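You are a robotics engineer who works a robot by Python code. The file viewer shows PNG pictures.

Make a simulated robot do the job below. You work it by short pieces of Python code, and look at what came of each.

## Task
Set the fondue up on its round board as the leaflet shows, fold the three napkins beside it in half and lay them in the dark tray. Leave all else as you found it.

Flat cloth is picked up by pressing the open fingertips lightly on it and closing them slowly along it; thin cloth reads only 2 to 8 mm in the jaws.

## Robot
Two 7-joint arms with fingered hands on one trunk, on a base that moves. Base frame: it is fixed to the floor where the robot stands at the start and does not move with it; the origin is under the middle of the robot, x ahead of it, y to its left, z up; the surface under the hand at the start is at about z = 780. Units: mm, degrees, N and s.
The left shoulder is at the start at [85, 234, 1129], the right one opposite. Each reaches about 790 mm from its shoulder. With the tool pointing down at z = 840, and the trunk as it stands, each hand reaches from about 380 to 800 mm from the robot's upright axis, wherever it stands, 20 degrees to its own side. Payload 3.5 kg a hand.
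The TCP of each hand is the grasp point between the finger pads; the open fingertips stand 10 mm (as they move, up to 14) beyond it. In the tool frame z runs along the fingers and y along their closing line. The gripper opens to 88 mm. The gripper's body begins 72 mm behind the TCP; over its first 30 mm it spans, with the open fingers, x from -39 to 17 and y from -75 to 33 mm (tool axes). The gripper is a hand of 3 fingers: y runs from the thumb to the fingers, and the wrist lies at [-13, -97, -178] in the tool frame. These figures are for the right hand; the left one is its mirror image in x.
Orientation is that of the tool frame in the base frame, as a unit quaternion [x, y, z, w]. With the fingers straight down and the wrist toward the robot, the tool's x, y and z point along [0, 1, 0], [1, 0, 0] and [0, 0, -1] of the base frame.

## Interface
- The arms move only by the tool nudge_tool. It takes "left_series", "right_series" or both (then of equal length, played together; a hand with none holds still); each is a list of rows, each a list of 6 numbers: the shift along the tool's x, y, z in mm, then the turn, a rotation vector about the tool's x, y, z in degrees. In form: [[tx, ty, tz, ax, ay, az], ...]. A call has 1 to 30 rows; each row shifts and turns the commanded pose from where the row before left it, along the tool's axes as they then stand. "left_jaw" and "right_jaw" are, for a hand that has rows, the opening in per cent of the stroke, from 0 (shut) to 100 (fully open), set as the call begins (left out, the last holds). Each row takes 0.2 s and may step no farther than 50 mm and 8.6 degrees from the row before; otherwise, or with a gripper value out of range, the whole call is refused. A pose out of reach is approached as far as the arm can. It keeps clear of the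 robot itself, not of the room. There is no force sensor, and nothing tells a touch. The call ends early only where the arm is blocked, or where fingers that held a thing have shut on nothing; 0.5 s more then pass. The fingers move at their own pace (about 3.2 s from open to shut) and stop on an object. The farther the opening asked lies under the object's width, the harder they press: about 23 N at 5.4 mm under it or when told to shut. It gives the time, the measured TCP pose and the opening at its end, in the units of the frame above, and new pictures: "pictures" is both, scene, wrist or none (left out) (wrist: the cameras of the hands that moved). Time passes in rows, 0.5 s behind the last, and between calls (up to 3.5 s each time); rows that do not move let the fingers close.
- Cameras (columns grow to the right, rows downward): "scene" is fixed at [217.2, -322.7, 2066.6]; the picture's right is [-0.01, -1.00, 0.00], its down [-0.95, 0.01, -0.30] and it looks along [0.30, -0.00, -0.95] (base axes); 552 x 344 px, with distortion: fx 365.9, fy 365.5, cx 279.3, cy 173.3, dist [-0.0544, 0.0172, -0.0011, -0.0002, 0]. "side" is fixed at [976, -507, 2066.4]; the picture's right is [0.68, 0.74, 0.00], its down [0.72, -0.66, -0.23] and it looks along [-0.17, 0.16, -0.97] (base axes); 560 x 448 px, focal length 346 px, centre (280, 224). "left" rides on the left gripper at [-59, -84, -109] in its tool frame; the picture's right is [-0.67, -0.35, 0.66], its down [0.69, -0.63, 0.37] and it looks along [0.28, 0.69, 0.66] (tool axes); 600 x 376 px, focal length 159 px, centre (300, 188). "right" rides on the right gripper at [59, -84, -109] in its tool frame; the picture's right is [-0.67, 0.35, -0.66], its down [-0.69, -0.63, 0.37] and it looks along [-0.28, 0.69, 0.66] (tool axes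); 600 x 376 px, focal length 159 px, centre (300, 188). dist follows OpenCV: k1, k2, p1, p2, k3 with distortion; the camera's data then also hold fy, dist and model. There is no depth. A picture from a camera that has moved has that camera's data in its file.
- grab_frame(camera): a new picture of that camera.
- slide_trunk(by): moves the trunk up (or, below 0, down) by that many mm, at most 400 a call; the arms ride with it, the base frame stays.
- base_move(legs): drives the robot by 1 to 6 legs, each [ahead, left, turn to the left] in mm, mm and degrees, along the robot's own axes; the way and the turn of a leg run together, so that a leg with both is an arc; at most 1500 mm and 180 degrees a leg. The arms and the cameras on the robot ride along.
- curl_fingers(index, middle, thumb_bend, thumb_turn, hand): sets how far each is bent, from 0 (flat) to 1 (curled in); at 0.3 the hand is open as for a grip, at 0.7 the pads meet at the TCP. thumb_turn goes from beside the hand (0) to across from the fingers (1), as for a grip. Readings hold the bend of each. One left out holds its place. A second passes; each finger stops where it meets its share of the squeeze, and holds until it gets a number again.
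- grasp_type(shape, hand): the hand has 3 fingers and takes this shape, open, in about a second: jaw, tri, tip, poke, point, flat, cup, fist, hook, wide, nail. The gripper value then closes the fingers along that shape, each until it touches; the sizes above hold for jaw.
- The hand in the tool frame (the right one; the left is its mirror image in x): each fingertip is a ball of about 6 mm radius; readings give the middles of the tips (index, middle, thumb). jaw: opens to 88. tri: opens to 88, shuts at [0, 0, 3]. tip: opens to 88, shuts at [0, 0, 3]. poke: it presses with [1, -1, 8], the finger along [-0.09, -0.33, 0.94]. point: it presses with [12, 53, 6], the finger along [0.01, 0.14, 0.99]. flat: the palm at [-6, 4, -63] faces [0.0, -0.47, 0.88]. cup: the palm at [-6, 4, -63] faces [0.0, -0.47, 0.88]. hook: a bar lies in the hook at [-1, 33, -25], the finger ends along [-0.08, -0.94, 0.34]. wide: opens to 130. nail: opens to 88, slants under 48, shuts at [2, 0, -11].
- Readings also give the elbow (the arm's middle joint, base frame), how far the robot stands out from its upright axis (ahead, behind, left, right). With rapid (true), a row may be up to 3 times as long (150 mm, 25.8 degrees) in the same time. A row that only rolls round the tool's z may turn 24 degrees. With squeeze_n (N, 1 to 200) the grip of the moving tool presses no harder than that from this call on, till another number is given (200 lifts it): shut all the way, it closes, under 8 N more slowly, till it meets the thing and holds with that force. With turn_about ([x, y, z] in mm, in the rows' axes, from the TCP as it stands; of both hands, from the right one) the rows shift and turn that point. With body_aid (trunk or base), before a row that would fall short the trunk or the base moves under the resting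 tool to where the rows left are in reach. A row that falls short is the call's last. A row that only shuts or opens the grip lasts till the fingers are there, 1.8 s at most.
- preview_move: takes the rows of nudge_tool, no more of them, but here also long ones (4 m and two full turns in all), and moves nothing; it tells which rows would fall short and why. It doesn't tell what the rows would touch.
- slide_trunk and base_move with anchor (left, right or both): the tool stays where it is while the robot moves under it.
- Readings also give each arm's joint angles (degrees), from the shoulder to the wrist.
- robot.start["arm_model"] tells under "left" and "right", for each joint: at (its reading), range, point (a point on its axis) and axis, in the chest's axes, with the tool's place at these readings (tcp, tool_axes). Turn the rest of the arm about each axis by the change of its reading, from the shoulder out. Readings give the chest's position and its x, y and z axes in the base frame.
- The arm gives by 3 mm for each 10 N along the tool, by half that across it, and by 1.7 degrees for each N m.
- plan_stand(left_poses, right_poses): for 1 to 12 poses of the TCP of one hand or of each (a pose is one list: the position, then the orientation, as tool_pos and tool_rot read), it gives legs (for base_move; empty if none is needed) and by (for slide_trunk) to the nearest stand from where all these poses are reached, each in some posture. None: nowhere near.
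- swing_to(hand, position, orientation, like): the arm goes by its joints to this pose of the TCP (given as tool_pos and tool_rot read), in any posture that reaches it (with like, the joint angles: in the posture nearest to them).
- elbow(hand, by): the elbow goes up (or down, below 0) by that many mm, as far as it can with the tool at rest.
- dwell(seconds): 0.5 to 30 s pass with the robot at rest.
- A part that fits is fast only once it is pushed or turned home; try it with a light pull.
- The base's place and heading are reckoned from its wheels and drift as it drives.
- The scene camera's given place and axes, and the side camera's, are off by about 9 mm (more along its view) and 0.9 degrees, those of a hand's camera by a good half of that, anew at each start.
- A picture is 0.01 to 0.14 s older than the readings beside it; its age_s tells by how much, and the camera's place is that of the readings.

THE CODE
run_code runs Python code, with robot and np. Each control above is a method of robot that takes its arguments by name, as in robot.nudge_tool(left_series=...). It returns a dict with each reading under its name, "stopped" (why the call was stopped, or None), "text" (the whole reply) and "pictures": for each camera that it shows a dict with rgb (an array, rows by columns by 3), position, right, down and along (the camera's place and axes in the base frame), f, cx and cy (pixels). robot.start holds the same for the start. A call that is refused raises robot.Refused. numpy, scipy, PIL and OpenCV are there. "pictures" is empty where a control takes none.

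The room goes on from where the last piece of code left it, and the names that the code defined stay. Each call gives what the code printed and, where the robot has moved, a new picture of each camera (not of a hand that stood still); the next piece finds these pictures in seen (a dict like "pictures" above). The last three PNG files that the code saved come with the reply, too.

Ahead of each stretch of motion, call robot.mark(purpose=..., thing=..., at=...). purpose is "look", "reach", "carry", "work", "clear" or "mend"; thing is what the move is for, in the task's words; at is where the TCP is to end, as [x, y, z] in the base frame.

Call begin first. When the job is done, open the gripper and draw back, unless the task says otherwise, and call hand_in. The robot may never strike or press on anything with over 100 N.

Request:
begin()

```text
The code runs in /workdir/runs/start0.
time: 0.0
left_tool_pos: [559.5, 36.0, 1102.9]
left_tool_rot: [0.707, 0.707, -0.001, -0.001]
left_finger_gap: 87.6
left_shape: jaw
left_bend: [0.3, 0.3, 0.3, 0.97]
left_fingertips: [[-5.0, 48.9, 2.0], [9.1, 50.2, 3.3], [0.0, -49.5, 0.9]]
left_joint angles: [90.4, 29.1, -34.7, 93.4, 104.8, -147.1, 117.7]
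left_elbow: [385.0, 271.0, 1115.0]
right_tool_pos: [364.3, -359.6, 934.8]
right_tool_rot: [0.707, 0.707, -0.001, -0.001]
right_finger_gap: 87.6
right_shape: jaw
right_bend: [0.3, 0.3, 0.3, 0.97]
right_fingertips: [[4.8, 48.3, 2.0], [-8.8, 50.0, 3.0], [0.3, -49.6, 1.4]]
right_joint angles: [15.6, 138.7, -32.6, 144.0, 45.2, -23.4, 101.6]
right_elbow: [90.0, -450.0, 1329.0]
trunk travel left (down, up): [-197.0, 257.0]
robot x, y, heading: [-0.3, -0.6, -0.1]
stands out: [620.0, 230.0, 340.0, 530.0]
chest position: [26.0, -1.3, 1119.0]
chest axes: [[0.9842, 0.0002, -0.1772], [0.0, 1.0, 0.0011], [0.1772, -0.0011, 0.9842]]
at 0 s; pictures: scene, right, left, side
```

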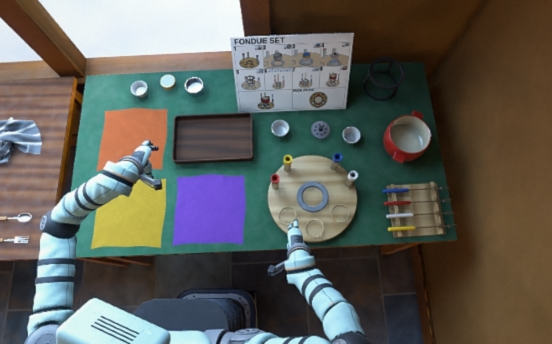

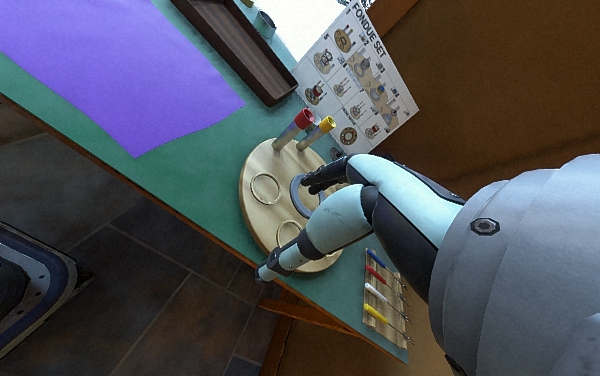

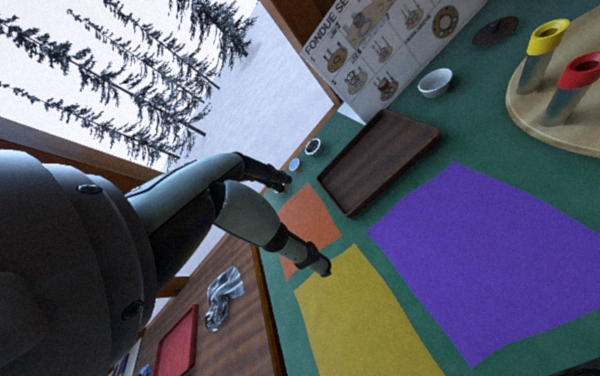

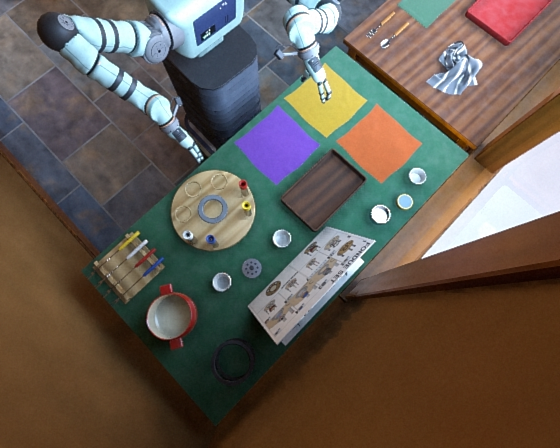

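```python
import numpy as np, cv2
from PIL import Image
print(robot.start.keys())
for k,v in robot.start['pictures'].items():
    print(k,{a:(b if a!='rgb' else b.shape) for a,b in v.items()})
print(robot.start['arm_model'])
def crop(img,box,s,name):
    x0,y0,x1,y1=box
    im=Image.fromarray(img[y0:y1,x0:x1]).resize((int((x1-x0)*s),int((y1-y0)*s)),Image.LANCZOS); im.save(name)
P=robot.start['pictures']
crop(P['scene']['rgb'],(225,25,365,120),9,'a.png')
crop(P['scene']['rgb'],(255,50,465,255),6,'b.png')
crop(P['right']['rgb'],(270,0,430,170),7,'c.png')
```

```text
dict_keys(['stopped', 'text', 'time', 'left_tool_pos', 'left_tool_rot', 'left_finger_gap', 'left_shape', 'left_bend', 'left_fingertips', 'left_joint angles', 'left_elbow', 'right_tool_pos', 'right_tool_rot', 'right_finger_gap', 'right_shape', 'right_bend', 'right_fingertips', 'right_joint angles', 'right_elbow', 'trunk travel left (down, up)', 'robot x, y, heading', 'stands out', 'chest position', 'chest axes', 'pictures', 'arm_model'])
scene {'position': array([ 217.2, -322.7, 2066.6]), 'right': array([-0.008, -1.   ,  0.   ]), 'down': array([-0.9547,  0.0076, -0.2974]), 'along': array([ 0.2974, -0.0024, -0.9548]), 'f': 365.9, 'cx': 279.3, 'cy': 173.3, 'fy': 365.5, 'dist': array([-0.0544,  0.0172, -0.0011, -0.0002,  0.    ]), 'model': 'radial', 'age_s': 0.038, 'rgb': (344, 552, 3)}
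right {'position': array([ 281.2, -300.9, 1044.7]), 'right': array([ 0.3504, -0.6709,  0.6535]), 'down': array([-0.6307, -0.6848, -0.3649]), 'along': array([ 0.6924, -0.2843, -0.6631]), 'f': 158.6, 'cx': 300.0, 'cy': 188.0, 'age_s': 0.03, 'rgb': (376, 600, 3)}
left {'position': array([ 476.5,  -21.8, 1213.1]), 'right': array([-0.3499, -0.6693, -0.6554]), 'down': array([-0.6296,  0.6862, -0.3646]), 'along': array([ 0.6937,  0.285 , -0.6614]), 'f': 158.6, 'cx': 300.0, 'cy': 188.0, 'age_s': 0.051, 'rgb': (376, 600, 3)}
side {'position': array([ 976. , -507. , 2066.4]), 'right': array([0.6761, 0.7368, 0.    ]), 'down': array([ 0.7168, -0.6577, -0.2315]), 'along': array([-0.1706,  0.1565, -0.9728]), 'f': 345.5, 'cx': 280.0, 'cy': 224.0, 'age_s': 0.023, 'rgb': (448, 560, 3)}
{'left': {'at': [90.43, 29.07, -34.75, 93.41, 104.85, -147.08, 117.68], 'range': [[-66.0, 170.0], [-23.0, 147.0], [-147.0, 147.0], [2.0, 144.0], [-164.0, 164.0], [-164.0, 164.0], [-172.0, 172.0]], 'point': [[36.5, 174.3, 0.6], [56.3, 235.7, 19.7], [144.7, 253.3, 26.1], [354.1, 271.9, 59.0], [387.1, 204.3, 118.5], [397.0, 51.6, 238.4], [437.4, 51.5, 201.1]], 'axis': [[0.0007, -0.9557, -0.2945], [-0.0105, -0.2944, 0.9556], [-0.9784, -0.1945, -0.0707], [0.1758, -0.601, -0.7797], [-0.0507, 0.7855, -0.6168], [-0.8872, 0.4024, -0.2256], [-0.7351, 0.0021, 0.6779]], 'slides': [False, False, False, False, False, False, False], 'tcp': [524.1, 38.5, 80.9], 'tool_axes': [[0.0008, 1.0, -0.0023], [0.9838, -0.0003, 0.1791], [0.1791, -0.0024, -0.9838]]}, 'right': {'at': [15.64, 138.66, -32.58, 144.01, 45.18, -23.38, 101.57], 'range': [[-66.0, 170.0], [-23.0, 147.0], [-147.0, 147.0], [2.0, 144.0], [-164.0, 164.0], [-164.0, 164.0], [-172.0, 172.0]], 'point': [[36.4, -171.8, 0.9], [41.7, -238.9, 1.7], [28.8, -299.0, 67.9], [25.7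, -448.9, 218.9], [106.0, -436.6, 167.9], [235.4, -369.9, 39.1], [275.7, -370.0, 1.7]], 'axis': [[-0.0011, -0.955, 0.2966], [-0.9622, -0.0797, -0.2603], [-0.1431, -0.6653, 0.7327], [0.323, 0.6684, 0.67], [0.6656, 0.3429, -0.6629], [0.9433, 0.1741, 0.2826], [0.7339, -0.0009, -0.6792]], 'slides': [False, False, False, False, False, False, False], 'tcp': [362.2, -357.5, -118.8], 'tool_axes': [[-0.0001, 1.0, -0.0015], [0.9841, 0.0003, 0.1774], [0.1774, -0.0014, -0.9841]]}}
at 0 s; pictures: a.png, b.png, c.png
```

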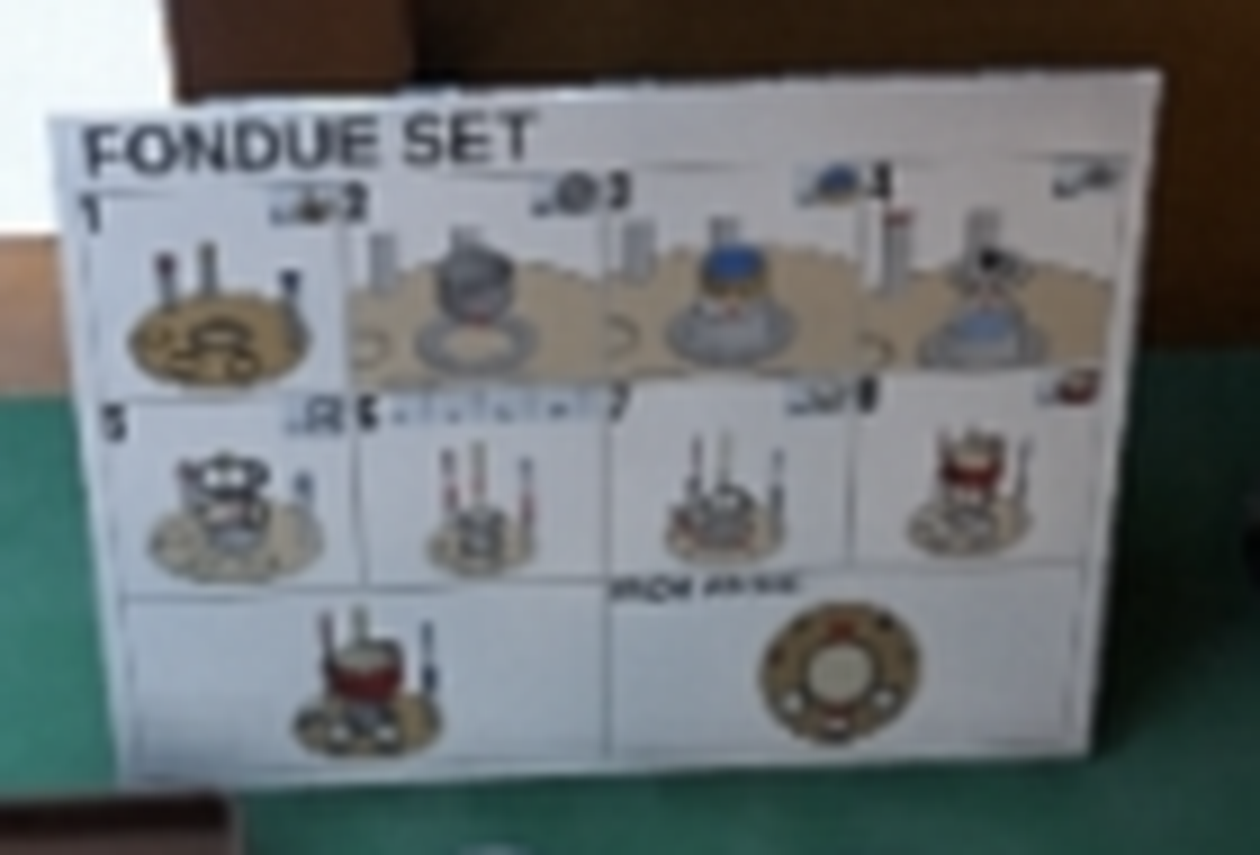

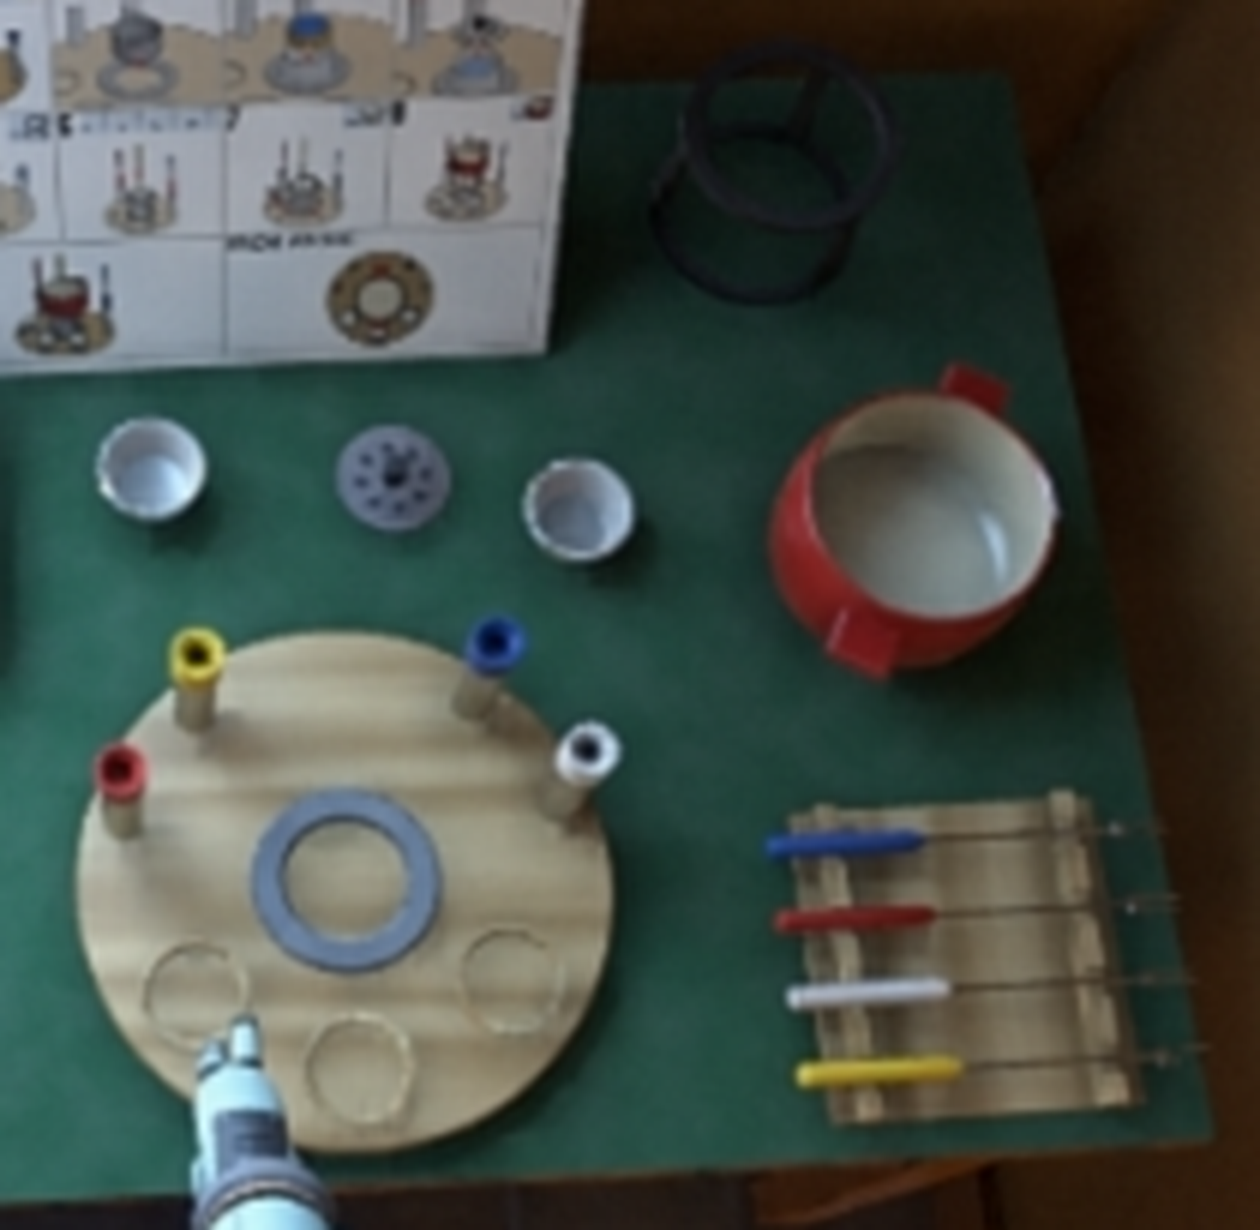

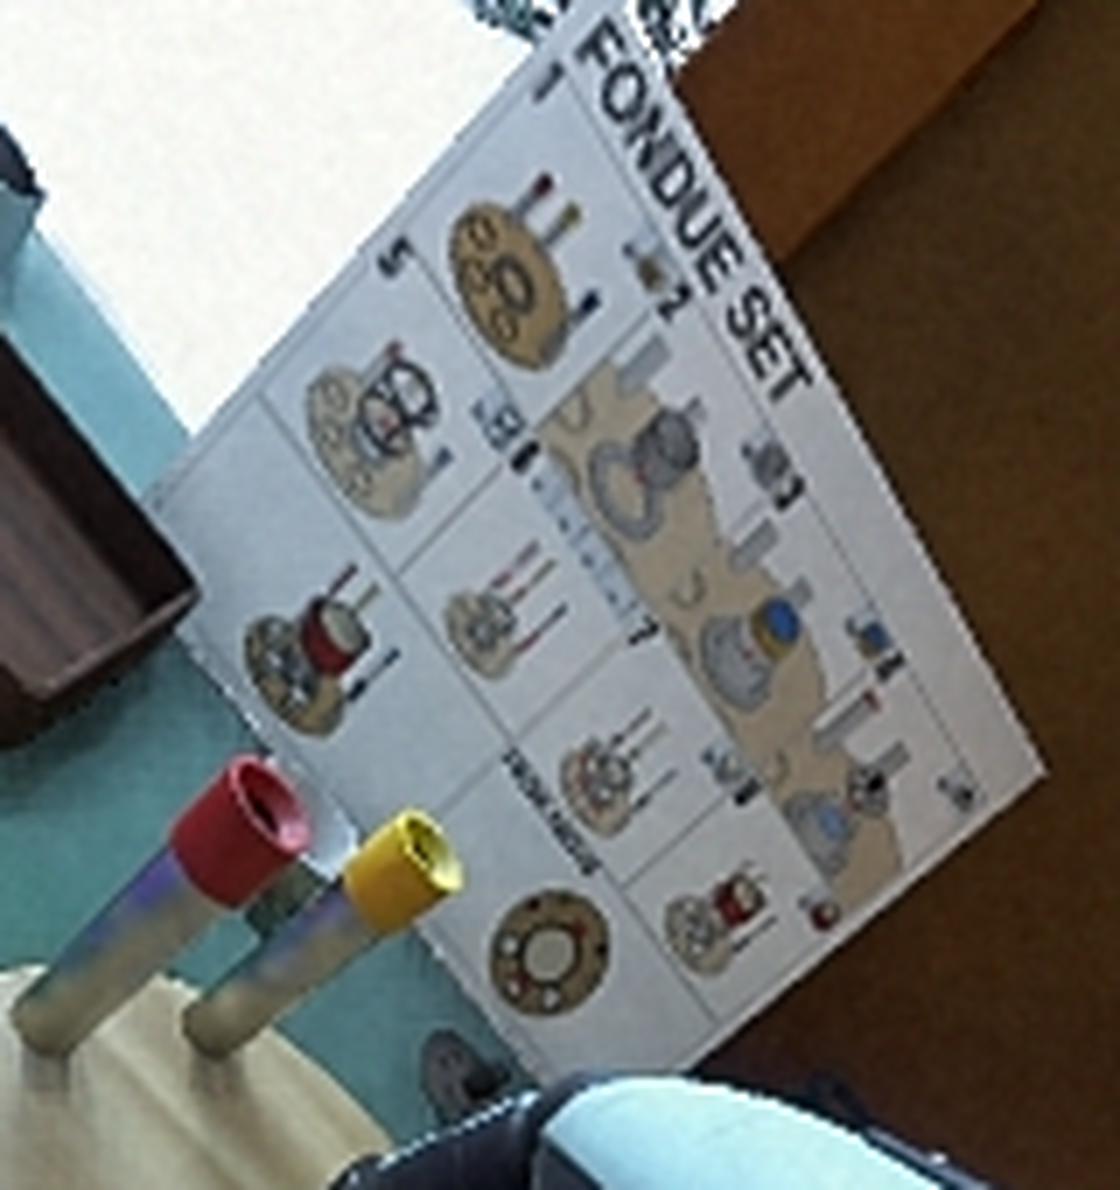

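```python
def avg(cam,n=12):
    fr=[robot.grab_frame(camera=cam)['pictures'][cam] for i in range(n)]
    d=dict(fr[0]); d['rgb']=np.mean([f['rgb'].astype(float) for f in fr],0).round().astype(np.uint8)
    return d
S0=avg('scene',6); D0=avg('side',6); L0=avg('left',6); R0=avg('right',6)
crop(S0['rgb'],(70,60,270,260),6,'a.png')
crop(D0['rgb'],(75,150,310,400),5,'b.png')
crop(D0['rgb'],(230,50,470,350),4,'c.png')
print(robot.grab_frame(camera='scene')['text'])
```

```text
taken
at 0 s; pictures: a.png, b.png, c.png
```

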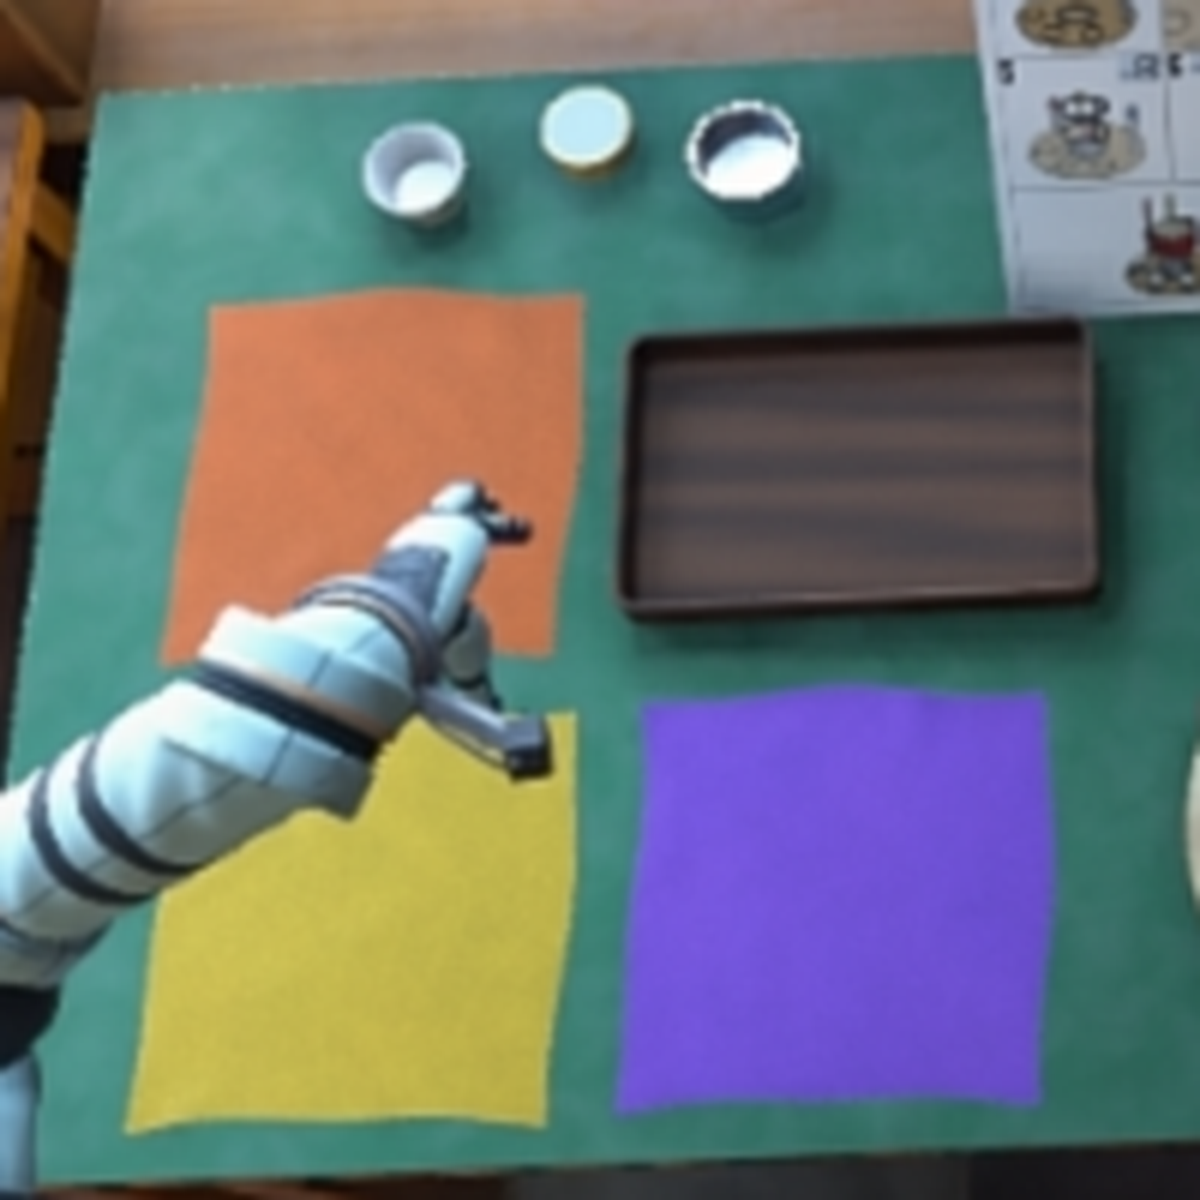

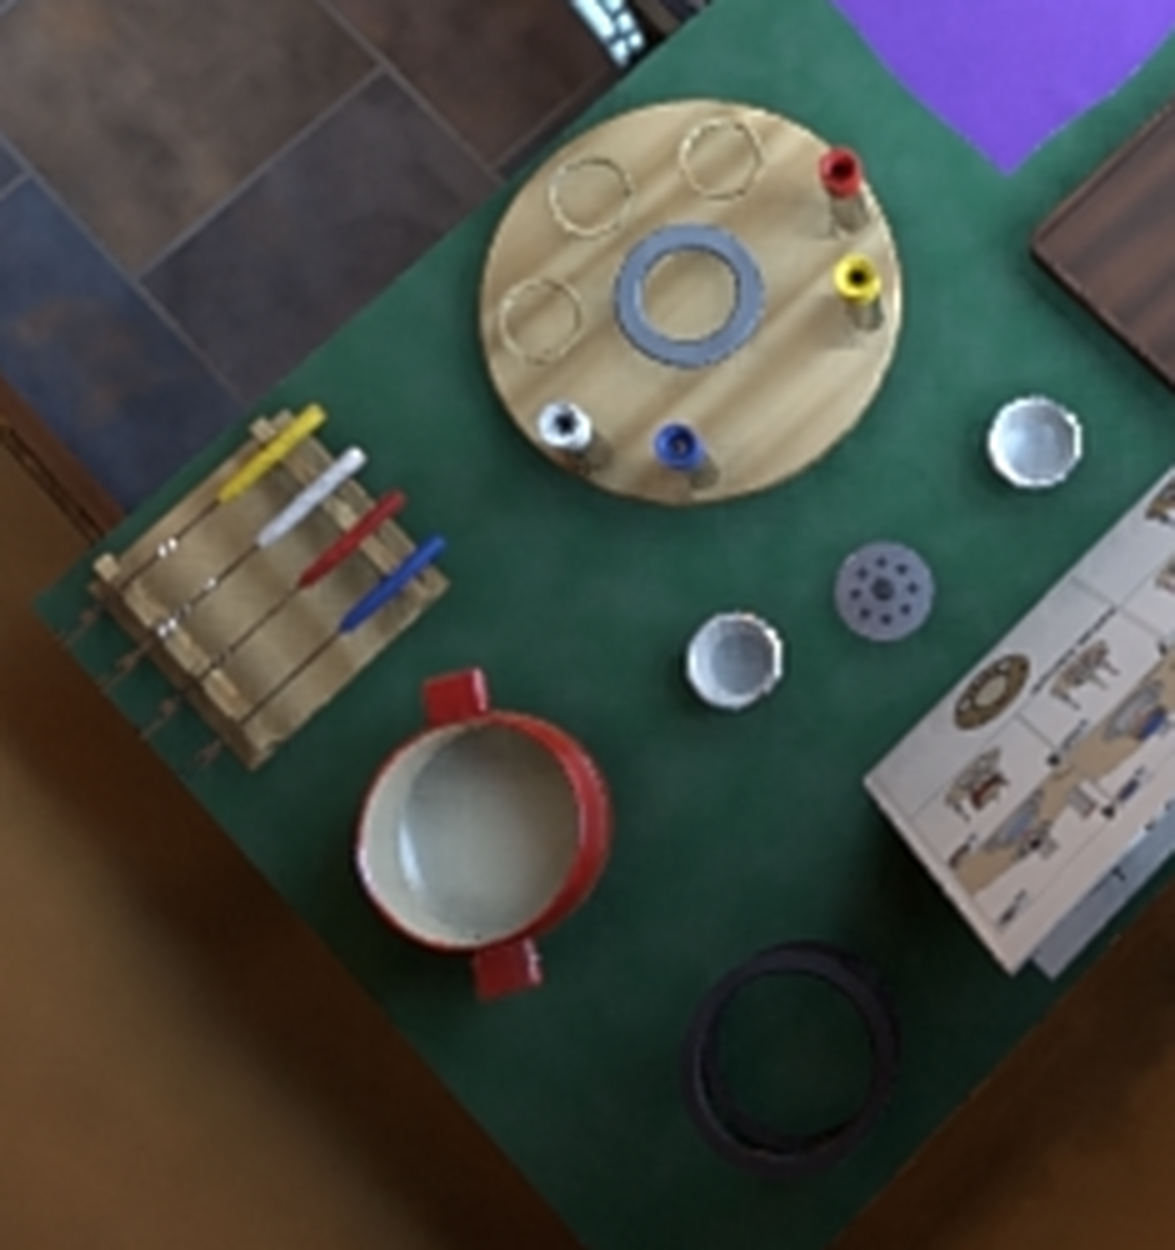

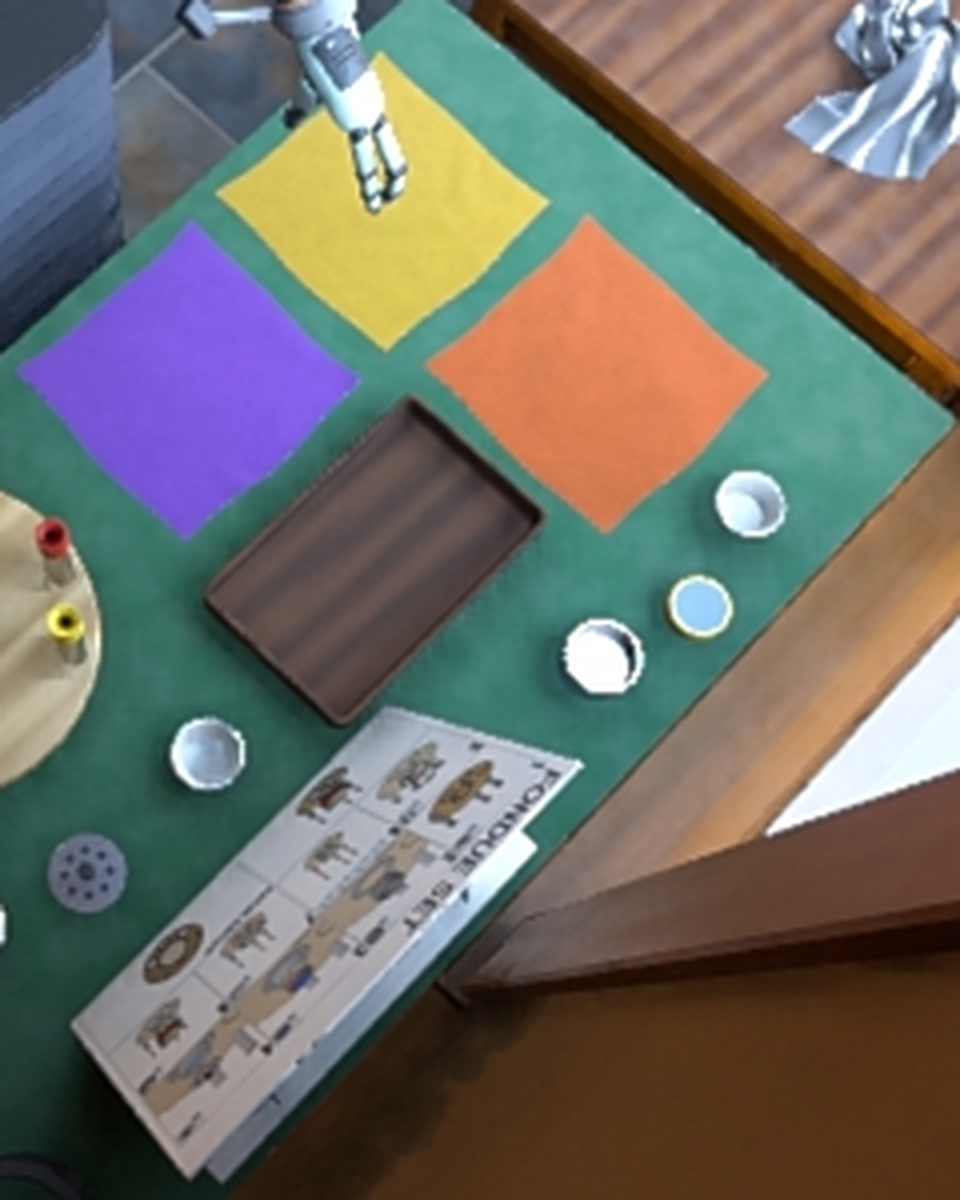

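```python
from scipy.spatial.transform import Rotation as Rot
from scipy.optimize import least_squares
def camR(c): return np.array([c['right'],c['down'],c['along']],float)
def proj(c,X):
    X=np.atleast_2d(np.array(X,float)); q=(X-c['position'])@camR(c).T
    x=q[:,0]/q[:,2]; y=q[:,1]/q[:,2]
    if 'dist' in c:
        k1,k2,p1,p2,k3=c['dist']; r2=x*x+y*y; f=1+k1*r2+k2*r2**2+k3*r2**3
        x,y=x*f+2*p1*x*y+p2*(r2+2*x*x), y*f+p1*(r2+2*y*y)+2*p2*x*y
    return np.c_[c['f']*x+c['cx'],c.get('fy',c['f'])*y+c['cy']]
def ray(c,uv):
    x=(uv[0]-c['cx'])/c['f']; y=(uv[1]-c['cy'])/c.get('fy',c['f'])
    if 'dist' in c:
        k1,k2,p1,p2,k3=c['dist']; xd,yd=x,y
        for i in range(20):
            r2=x*x+y*y; f=1+k1*r2+k2*r2**2+k3*r2**3
            x,y=(xd-2*p1*x*y-p2*(r2+2*x*x))/f,(yd-p1*(r2+2*y*y)-2*p2*x*y)/f
    d=np.array([x,y,1])@camR(c); return d/np.linalg.norm(d)
def onz(c,uv,z):
    d=ray(c,uv); p=np.array(c['position'],float); return p+d*(z-p[2])/d[2]
def tri(obs):
    A=np.zeros((3,3));b=np.zeros(3)
    for c,uv in obs:
        d=ray(c,uv);M=np.eye(3)-np.outer(d,d);A+=M;b+=M@np.array(c['position'],float)
    X=np.linalg.solve(A,b); return X,[np.round(proj(c,X)[0]-uv,1).tolist() for c,uv in obs]
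def uc(box,s,p): return np.array([box[0]+p[0]/s,box[1]+p[1]/s])   # pixel-edge coordinates
Sa=lambda *p: uc((70,60),6,p); Sb=lambda *p: uc((255,50),6,p); Db=lambda *p: uc((75,150),5,p); Dc=lambda *p: uc((230,50),4,p)
pairs={
'orFL':(Sa(211,305),Dc(768,374)),'orFR':(Sa(584,295),Dc(607,534)),'orNR':(Sa(553,657),Dc(425,366)),'orNL':(Sa(161,664),Dc(587,215)),
'yeFR':(Sa(577,711),Dc(386,352)),'yeNR':(Sa(546,1127),Dc(215,192)),'yeNL':(Sa(124,1134),Dc(383,52)),
'puFL':(Sa(643,704),Dc(360,380)),'puFR':(Sa(1046,691),Dc(186,541)),'puNR':(Sa(1041,1106),Dc(17,371)),'puNL':(Sa(615,1114),Dc(193,220)),
'tabFL':(Sa(100,95),Dc(955,420)),'tabNR':(Sb(1213,1137),Db(30,603)),
'bowl1':(Sa(415,170),Dc(751,504)),'fuel':(Sa(587,127),Dc(700,606)),'cup':(Sa(745,151),Dc(603,656)),
'bowl2':(Sb(152,468),Db(1035,442)),'bowl3':(Sb(580,510),Db(735,661)),'lid':(Sb(393,478),Db(885,591)),
'red':(Sb(121,768),Db(841,168)),'yel':(Sb(198,654),Db(857,277)),'blu':(Sb(497,642),Db(679,443)),'whi':(Sb(589,748),Db(564,423)),
'ring':(Sb(346,879),Db(689,295)),'r1':(Sb(197,992),Db(721,158)),'r2':(Sb(360,1069),Db(590,197)),'r3':(Sb(512,981),Db(541,319)),
'standtop':(Sb(790,133),Db(787,1066)),'potrim':(Sb(933,505),Db(468,833)),
'fb':(Sb(767,848),Db(443,541)),'fr':(Sb(776,921),Db(403,496)),'fw':(Sb(787,997),Db(364,453)),'fy':(Sb(797,1075),Db(323,411)),
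'fb2':(Sb(925,840),Db(342,630)),'fr2':(Sb(937,914),Db(301,586)),'fw2':(Sb(950,988),Db(260,543)),'fy2':(Sb(964,1067),Db(220,500)),
'leafBR':(Sb(546,352),Db(865,781)),
}
for k,(a,b) in pairs.items():
    X,e=tri([(S0,a),(D0,b)]); print(k,X.round(0),e, onz(S0,a,780).round(0), onz(D0,b,780).round(0))
```

```text
orFL [891. 367. 758.] [[0.5, 0.2], [0.5, -0.3]] [881. 358. 780.] [892. 351. 780.]
orFR [899. 120. 752.] [[0.1, 0.1], [0.1, -0.1]] [885. 111. 780.] [900. 106. 780.]
orNR [644. 116. 752.] [[0.6, 0.2], [0.4, -0.3]] [636. 109. 780.] [651. 101. 780.]
orNL [638. 363. 761.] [[0.9, 0.3], [0.6, -0.5]] [633. 356. 780.] [643. 346. 780.]
yeFR [607.  96. 757.] [[0.7, 0.2], [0.5, -0.4]] [601.  91. 780.] [613.  82. 780.]
yeNR [350.  93. 756.] [[1.0, 0.2], [0.7, -0.5]] [348.  89. 780.] [361.  79. 780.]
yeNL [346. 348. 753.] [[1.1, 0.2], [0.7, -0.6]] [344. 339. 780.] [359. 327. 780.]
puFL [611.  54. 756.] [[0.8, 0.2], [0.6, -0.4]] [605.  51. 780.] [618.  41. 780.]
puFR [ 619. -197.  755.] [[0.5, 0.1], [0.4, -0.2]] [ 612. -197.  780.] [ 626. -204.  780.]
puNR [ 362. -199.  751.] [[0.6, 0.1], [0.5, -0.3]] [ 360. -199.  780.] [ 376. -208.  780.]
puNL [358.  53. 754.] [[0.8, 0.2], [0.6, -0.4]] [356.  49. 780.] [370.  39. 780.]
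tabFL [1055.  470.  758.] [[0.4, 0.2], [0.4, -0.2]] [1042.  458.  780.] [1053.  451.  780.]
tabNR [ 370. -971.  751.] [[1.0, 0.1], [1.0, -0.4]] [ 367. -953.  780.] [ 382. -964.  780.]
bowl1 [975. 230. 787.] [[0.1, 0.0], [0.1, -0.0]] [980. 233. 780.] [975. 234. 780.]
fuel [1013.  121.  776.] [[0.1, 0.0], [0.1, -0.0]] [1010.  120.  780.] [1013.  119.  780.]
cup [984.   9. 791.] [[0.1, 0.0], [0.1, -0.1]] [991.  12. 780.] [984.  13. 780.]
bowl2 [ 798. -332.  784.] [[0.2, 0.1], [0.2, -0.1]] [ 800. -331.  780.] [ 797. -332.  780.]
bowl3 [ 769. -605.  780.] [[0.4, 0.1], [0.3, -0.2]] [ 769. -603.  780.] [ 768. -606.  780.]
lid [ 802. -489.  757.] [[0.3, 0.1], [0.3, -0.2]] [ 792. -485.  780.] [ 804. -491.  780.]
red [ 568. -313.  885.] [[0.3, 0.1], [0.2, -0.1]] [ 600. -311.  780.] [ 532. -296.  780.]
yel [ 637. -357.  882.] [[0.4, 0.1], [0.3, -0.2]] [ 674. -359.  780.] [ 608. -346.  780.]
blu [ 644. -529.  881.] [[0.3, 0.1], [0.2, -0.1]] [ 680. -545.  780.] [ 615. -532.  780.]
whi [ 579. -578.  882.] [[0.5, 0.1], [0.5, -0.2]] [ 610. -598.  780.] [ 544. -586.  780.]
ring [ 530. -449.  775.] [[0.7, 0.1], [0.5, -0.3]] [ 529. -446.  780.] [ 531. -451.  780.]
r1 [ 461. -358.  777.] [[0.7, 0.2], [0.6, -0.3]] [ 461. -355.  780.] [ 462. -360.  780.]
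r2 [ 415. -454.  773.] [[0.8, 0.2], [0.7, -0.3]] [ 414. -450.  780.] [ 417. -457.  780.]
r3 [ 466. -546.  774.] [[0.6, 0.1], [0.5, -0.2]] [ 466. -543.  780.] [ 468. -548.  780.]
standtop [1005. -746.  842.] [[0.5, 0.1], [0.5, -0.3]] [1045. -766.  780.] [1006. -760.  780.]
potrim [ 744. -809.  842.] [[0.7, 0.1], [0.7, -0.4]] [ 771. -831.  780.] [ 732. -827.  780.]
fb [ 549. -709.  766.] [[0.7, 0.1], [0.6, -0.3]] [ 546. -703.  780.] [ 553. -710.  780.]
fr [ 503. -710.  769.] [[0.7, 0.1], [0.7, -0.3]] [ 501. -704.  780.] [ 506. -711.  780.]
fw [ 456. -712.  769.] [[0.6, 0.1], [0.5, -0.2]] [ 454. -706.  780.] [ 460. -712.  780.]
fy [ 409. -714.  769.] [[0.8, 0.1], [0.7, -0.3]] [ 408. -708.  780.] [ 413. -715.  780.]
fb2 [ 552. -806.  770.] [[0.5, 0.1], [0.5, -0.2]] [ 550. -800.  780.] [ 555. -805.  780.]
fr2 [ 505. -808.  771.] [[0.6, 0.1], [0.6, -0.3]] [ 504. -802.  780.] [ 508. -808.  780.]
fw2 [ 459. -811.  772.] [[0.7, 0.1], [0.6, -0.3]] [ 458. -805.  780.] [ 462. -811.  780.]
fy2 [ 412. -814.  771.] [[0.6, 0.1], [0.6, -0.2]] [ 411. -808.  780.] [ 415. -814.  780.]
leafBR [ 896. -595.  751.] [[-0.1, 0.0], [-0.1, 0.0]] [ 881. -589.  780.] [ 898. -592.  780.]
at 0 s; pictures: none, as the robot has not moved
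```

```python
def gcrop(img,box,s,name,step=10,gamma=1.0,pts=None):
    from PIL import ImageDraw
    x0,y0,x1,y1=box
    a=img[y0:y1,x0:x1]
    if gamma!=1: a=(255*(a/255.)**gamma).astype(np.uint8)
    im=Image.fromarray(a).resize((int((x1-x0)*s),int((y1-y0)*s)),Image.BICUBIC)
    d=ImageDraw.Draw(im)
    if step:
        for x in range((x0+step-1)//step*step,x1,step):
            d.line([((x-x0)*s,0),((x-x0)*s,6)],fill=(255,255,0)); d.text(((x-x0)*s+2,6),str(x),fill=(255,255,0))
        for y in range((y0+step-1)//step*step,y1,step):
            d.line([(0,(y-y0)*s),(6,(y-y0)*s)],fill=(255,255,0)); d.text((8,(y-y0)*s-4),str(y),fill=(255,255,0))
    if pts is not None:
        for p in np.atleast_2d(pts):
            u=(p[0]-x0)*s;v=(p[1]-y0)*s
            d.ellipse([u-1.5,v-1.5,u+1.5,v+1.5],fill=(255,0,255))
    if name: im.save(name)
    return im
gcrop(L0['rgb'],(260,0,600,376),3.5,'a.png',20)
gcrop(R0['rgb'],(100,0,430,376),3.5,'b.png',20)
```

```text
at 0 s; pictures: a.png, b.png
```

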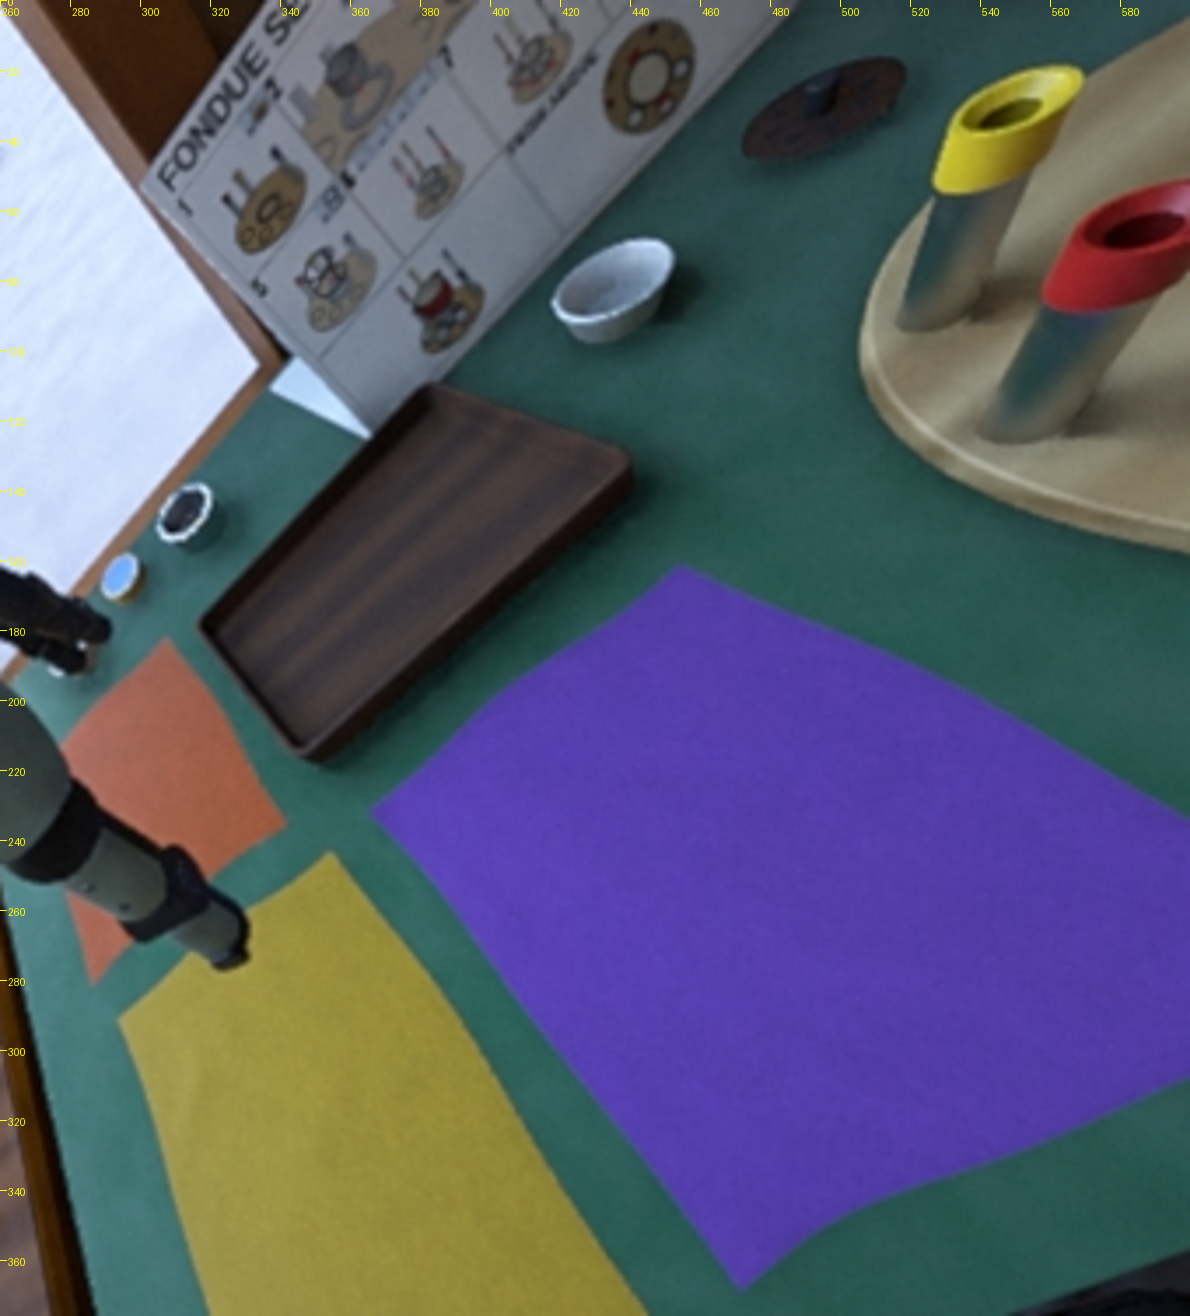

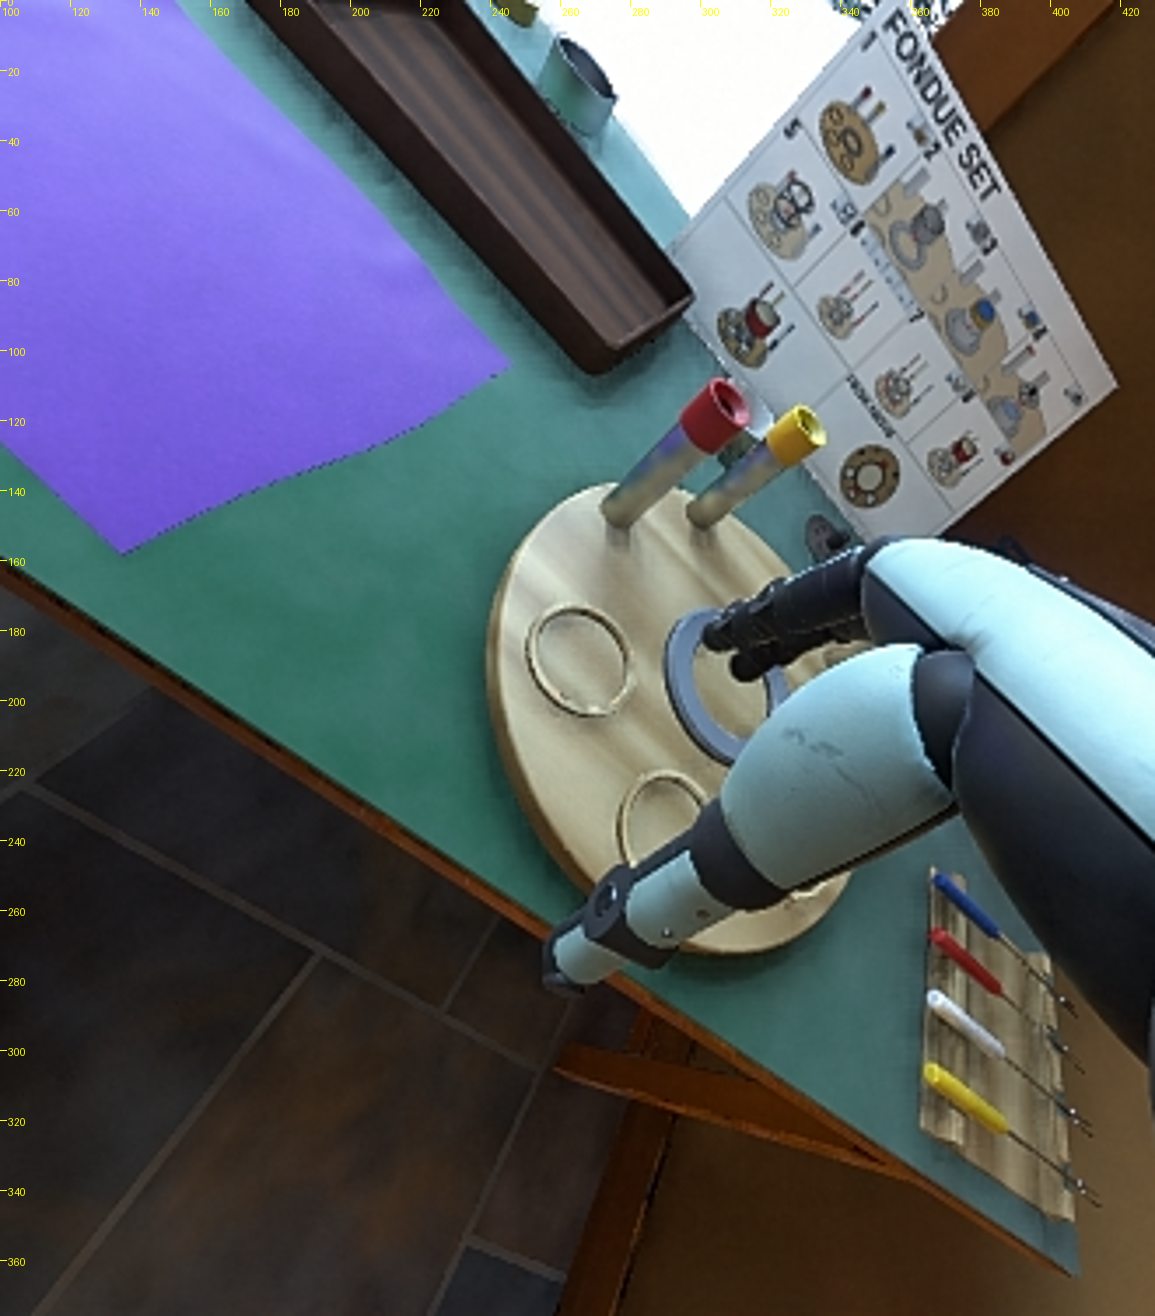

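```python
La=lambda *p: uc((260,0),3.5,p); Ra=lambda *p: uc((100,0),3.5,p)
for c,n in [(S0,'scene'),(D0,'side'),(L0,'left'),(R0,'right')]: c['name']=n
OBS={k:[(S0,a,0.4),(D0,b,0.4)] for k,(a,b) in pairs.items()}
def add(k,c,uv,s=0.5): OBS.setdefault(k,[]).append((c,np.array(uv,float),s))
for k,p in dict(orFR=(167,636),orNR=(288,826),orNL=(92,987),yeFR=(331,850),puFL=(370,812),puFR=(681,565),puNR=None,puNL=(741,1291),yeFL=(117,1020),cup=(185,513),fuel=(120,577),bowl2=(613,281),yel=(1016,103),lid=(824,108)).items():
    if p: add(k,L0,La(*p),0.5 if k not in('yel','lid','bowl2') else 1.2)
add('yeFL',D0,Dc(550,202))
for k,p in dict(puFR=(513,366),puNR=(122,554),red=(731,402),yel=(810,426),r1=(579,660),tabNR=(1079,1276),fb=(938,877),fr=(935,935),fw=(933,997),fy=(930,1070),fb2=(997,935),fr2=(1000,991),fw2=(1003,1054),fy2=(1007,1129),cup=(585,67)).items():
    add(k,R0,Ra(*p),0.6)
add('leafTR',S0,uc((225,25),9,(1162,70)));add('leafTR',R0,Ra(1118,384));add('leafTR',D0,Db(1013,975))
add('leafTL',S0,uc((225,25),9,(50,118)),0.8);add('leafTL',L0,La(140,186));add('leafTL',D0,Dc(583,764))
ONTABLE=['orFL','orFR','orNR','orNL','yeFR','yeNR','yeNL','yeFL','puFL','puFR','puNR','puNL','tabFL','tabNR']
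FIX=[] # (cam, X, uv, sigma)
def toolT(r,h): return np.array(r[h+'_tool_pos'],float),Rot.from_quat(r[h+'_tool_rot'])
st=robot.start
for h,c in(('left',L0),('right',R0)):
    p,R=toolT(st,h); T=p+R.apply(st[h+'_fingertips']); print(h,T.round(1),proj(c,T).round(1),proj(S0,T).round(1),proj(D0,T).round(1))
print(La(95,628),La(70,658),La(229,950),Ra(718,636),Ra(746,665),Ra(563,972))
CN=['scene','side','left','right']
CORR={n:np.zeros(6) for n in CN}
def cc(c,d=None):
    d=CORR[c['name']] if d is None else d
    R=camR(c); o=dict(c); o['position']=np.array(c['position'],float)+d[:3]@R
    R2=Rot.from_rotvec(np.radians(d[3:])).as_matrix().T@R
    o['right'],o['down'],o['along']=R2; return o
PTS={}
def BA(zsig=3,verbose=True,extra=None):
    global ZT
    keys=[k for k in OBS if len(OBS[k])>1]
    X0=[tri([(cc(c),uv) for c,uv,s in OBS[k]])[0] for k in keys]
    x0=np.r_[np.concatenate([CORR[n] for n in CN]),780,np.ravel(X0)]
    sig={'scene':[5,5,9,.55,.55,.55],'side':[5,5,9,.55,.55,.55],'left':[3,3,4,.35,.35,.35],'right':[3,3,4,.35,.35,.35]}
    def res(x,det=False):
        C={n:x[6*i:6*i+6] for i,n in enumerate(CN)}; zt=x[24]; X=x[25:].reshape(-1,3); r=[];cache={}
        def g(c):
            if id(c) not in cache: cache[id(c)]=cc(c,C[c['name']])
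            return cache[id(c)]
        for n in CN: r.append(C[n]/sig[n])
        r.append([(zt-780)/zsig])
        for k,Xk in zip(keys,X):
            for c,uv,s in OBS[k]:
                e=(proj(g(c),Xk)[0]-uv); r.append(e/s)
                if det and np.abs(e).max()>2*s: print('  out',k,c['name'],e.round(1))
            if k in ONTABLE: r.append([(Xk[2]-zt-1)/1.0])
        for c,Xf,uv,s in FIX:
            e=proj(g(c),Xf)[0]-uv; r.append(e/s)
            if det: print('  fix',c['name'],e.round(1))
        if extra: r.append(extra(dict(zip(keys,X))))
        return np.concatenate(r)
    s=least_squares(res,x0,loss='soft_l1',x_scale='jac'); x=s.x
    for i,n in enumerate(CN): CORR[n]=x[6*i:6*i+6]
    ZT=x[24]; PTS.update(dict(zip(keys,x[25:].reshape(-1,3))))
    res(x,True)
    print({n:CORR[n].round(2).tolist() for n in CN},'ZT',ZT)
    if verbose:
        for k in keys: print(k,PTS[k].round(1))
BA(zsig=10)
```

```text
left [[ 608.4   31.  1100.8]
 [ 609.7   45.1 1099.5]
 [ 510.    36.  1102.1]] [[293.1 182.9]
 [285.6 191. ]
 [331.3 270.8]] [[154.2 144. ]
 [149.6 143.8]
 [149.  176.9]] [[327.   98.8]
 [330.5  96.6]
 [306.6  77.4]]
right [[ 412.6 -354.8  932.7]
 [ 414.3 -368.4  931.7]
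 [ 314.7 -359.3  933.5]] [[307.9 183.5]
 [315.4 191. ]
 [269.6 271. ]] [[289.1 221.4]
 [293.4 220.9]
 [291.1 253.2]] [[204.1 155.8]
 [201.5 158.6]
 [185.6 137.8]]
[287.14285714 179.42857143] [280. 188.] [325.42857143 271.42857143] [305.14285714 181.71428571] [313.14285714 190.        ] [260.85714286 277.71428571]
{'scene': [-6.86, -3.33, -5.07, 0.53, 0.0, 0.01], 'side': [-1.82, -1.02, -5.51, 0.3, 0.54, 0.33], 'left': [5.07, 2.21, -1.38, -0.66, 0.21, -0.1], 'right': [1.62, -1.5, 3.11, -0.33, 0.06, -0.15]} ZT 779.9741272768439
orFL [899.8 370.3 781.1]
orFR [905.3 121.3 781. ]
orNR [652.9 119.  780.7]
orNL [648.4 367.2 781.1]
yeFR [617.  100.4 781.1]
yeNR [362.5  97.8 781. ]
yeNL [359.2 349.1 780.8]
puFL [621.5  59.2 781.2]
puFR [ 627.5 -189.3  780.8]
puNR [ 375.6 -191.7  781. ]
puNL [370.6  57.9 780.9]
tabFL [1062.7  472.1  781. ]
tabNR [ 380.9 -948.6  780.8]
bowl1 [981.6 232.  812.3]
fuel [1018.3  123.9  801.5]
cup [988.5  12.5 817.1]
bowl2 [ 802.8 -324.5  814.2]
bowl3 [ 773.  -592.1  812.4]
lid [ 805.7 -479.1  790.5]
red [ 576.6 -304.7  909.6]
yel [ 644.3 -349.2  909.2]
blu [ 650.  -517.8  908. ]
whi [ 586.1 -566.   909.1]
ring [ 538.6 -438.   804.1]
r1 [ 470.3 -347.1  799.5]
r2 [ 425.3 -442.6  801.1]
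r3 [ 476.2 -533.1  803.1]
standtop [1003.2 -731.7  877.8]
potrim [ 747.8 -792.1  874.1]
fb [ 557.3 -693.1  800.5]
fr [ 510.8 -694.3  800.4]
fw [ 465.1 -695.9  800.8]
fy [ 419.2 -697.9  800.7]
fb2 [ 559.9 -787.8  802.1]
fr2 [ 514.  -790.   802.4]
fw2 [ 468.8 -792.6  802.7]
fy2 [ 422.3 -795.3  802.6]
leafBR [ 897.6 -582.2  786.2]
yeFL [611.2 349.8 781. ]
leafTR [1048.9 -576.4 1047.6]
leafTL [1033.3 -156.  1043.7]
at 0 s; pictures: none, as the robot has not moved
```

```python
gcrop(D0['rgb'],(20,0,360,220),3.5,'a.png',20,0.7)
gcrop(S0['rgb'],(0,200,480,344),2.6,'b.png',20,0.6)
QD=[0.7071,0.7071,0,0]
def Rz(a): return Rot.from_euler('z',a,degrees=True)
def Ry(a): return Rot.from_euler('y',a,degrees=True)
def Rx(a): return Rot.from_euler('x',a,degrees=True)
RD=Rot.from_quat(QD)
def ori(yaw=0,pitch=0,roll=0):
    # pitch>0: fingers lean away from the wrist side (forward)
    return Rz(yaw)*Ry(-pitch)*Rx(roll)*RD
def pose(p,R): return [float(v) for v in p]+R.as_quat().tolist()
for nm,kw in [('cupL',dict(left_poses=[pose([988,12,805],ori(-10))])),
 ('cup+boardL',dict(left_poses=[pose([988,12,805],ori(0)),pose([1018,124,795],ori(0)),pose([538,-438,820],ori(-70))])),
 ('cup+boardR',dict(right_poses=[pose([988,12,805],ori(30)),pose([1018,124,795],ori(30)),pose([538,-438,820],ori(0))])),
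 ('stand',dict(right_poses=[pose([950,-731,870],ori(0)),pose([490,-438,890],ori(0))])),
 ('lid',dict(right_poses=[pose([805,-479,800],ori(0)),pose([538,-438,850],ori(0))])),
 ]:
    r=robot.plan_stand(**kw); print(nm,r['text'])
```

```text
cupL legs: [[225.0, 0.0, 0.0], [0.0, 0.0, -30.0]]
by: -100.0
cup+boardL legs: [[225.0, -75.0, 0.0], [0.0, 0.0, -30.0]]
by: -100.0
cup+boardR legs: [[225.0, 75.0, 0.0], [0.0, 0.0, 30.0]]
by: -100.0
stand legs: [[225.0, -600.0, 0.0], [0.0, 0.0, 30.0]]
by: -100.0
lid legs: [[225.0, 0.0, 0.0]]
by: -100.0
at 0 s; pictures: scene, side, a.png, b.png
```

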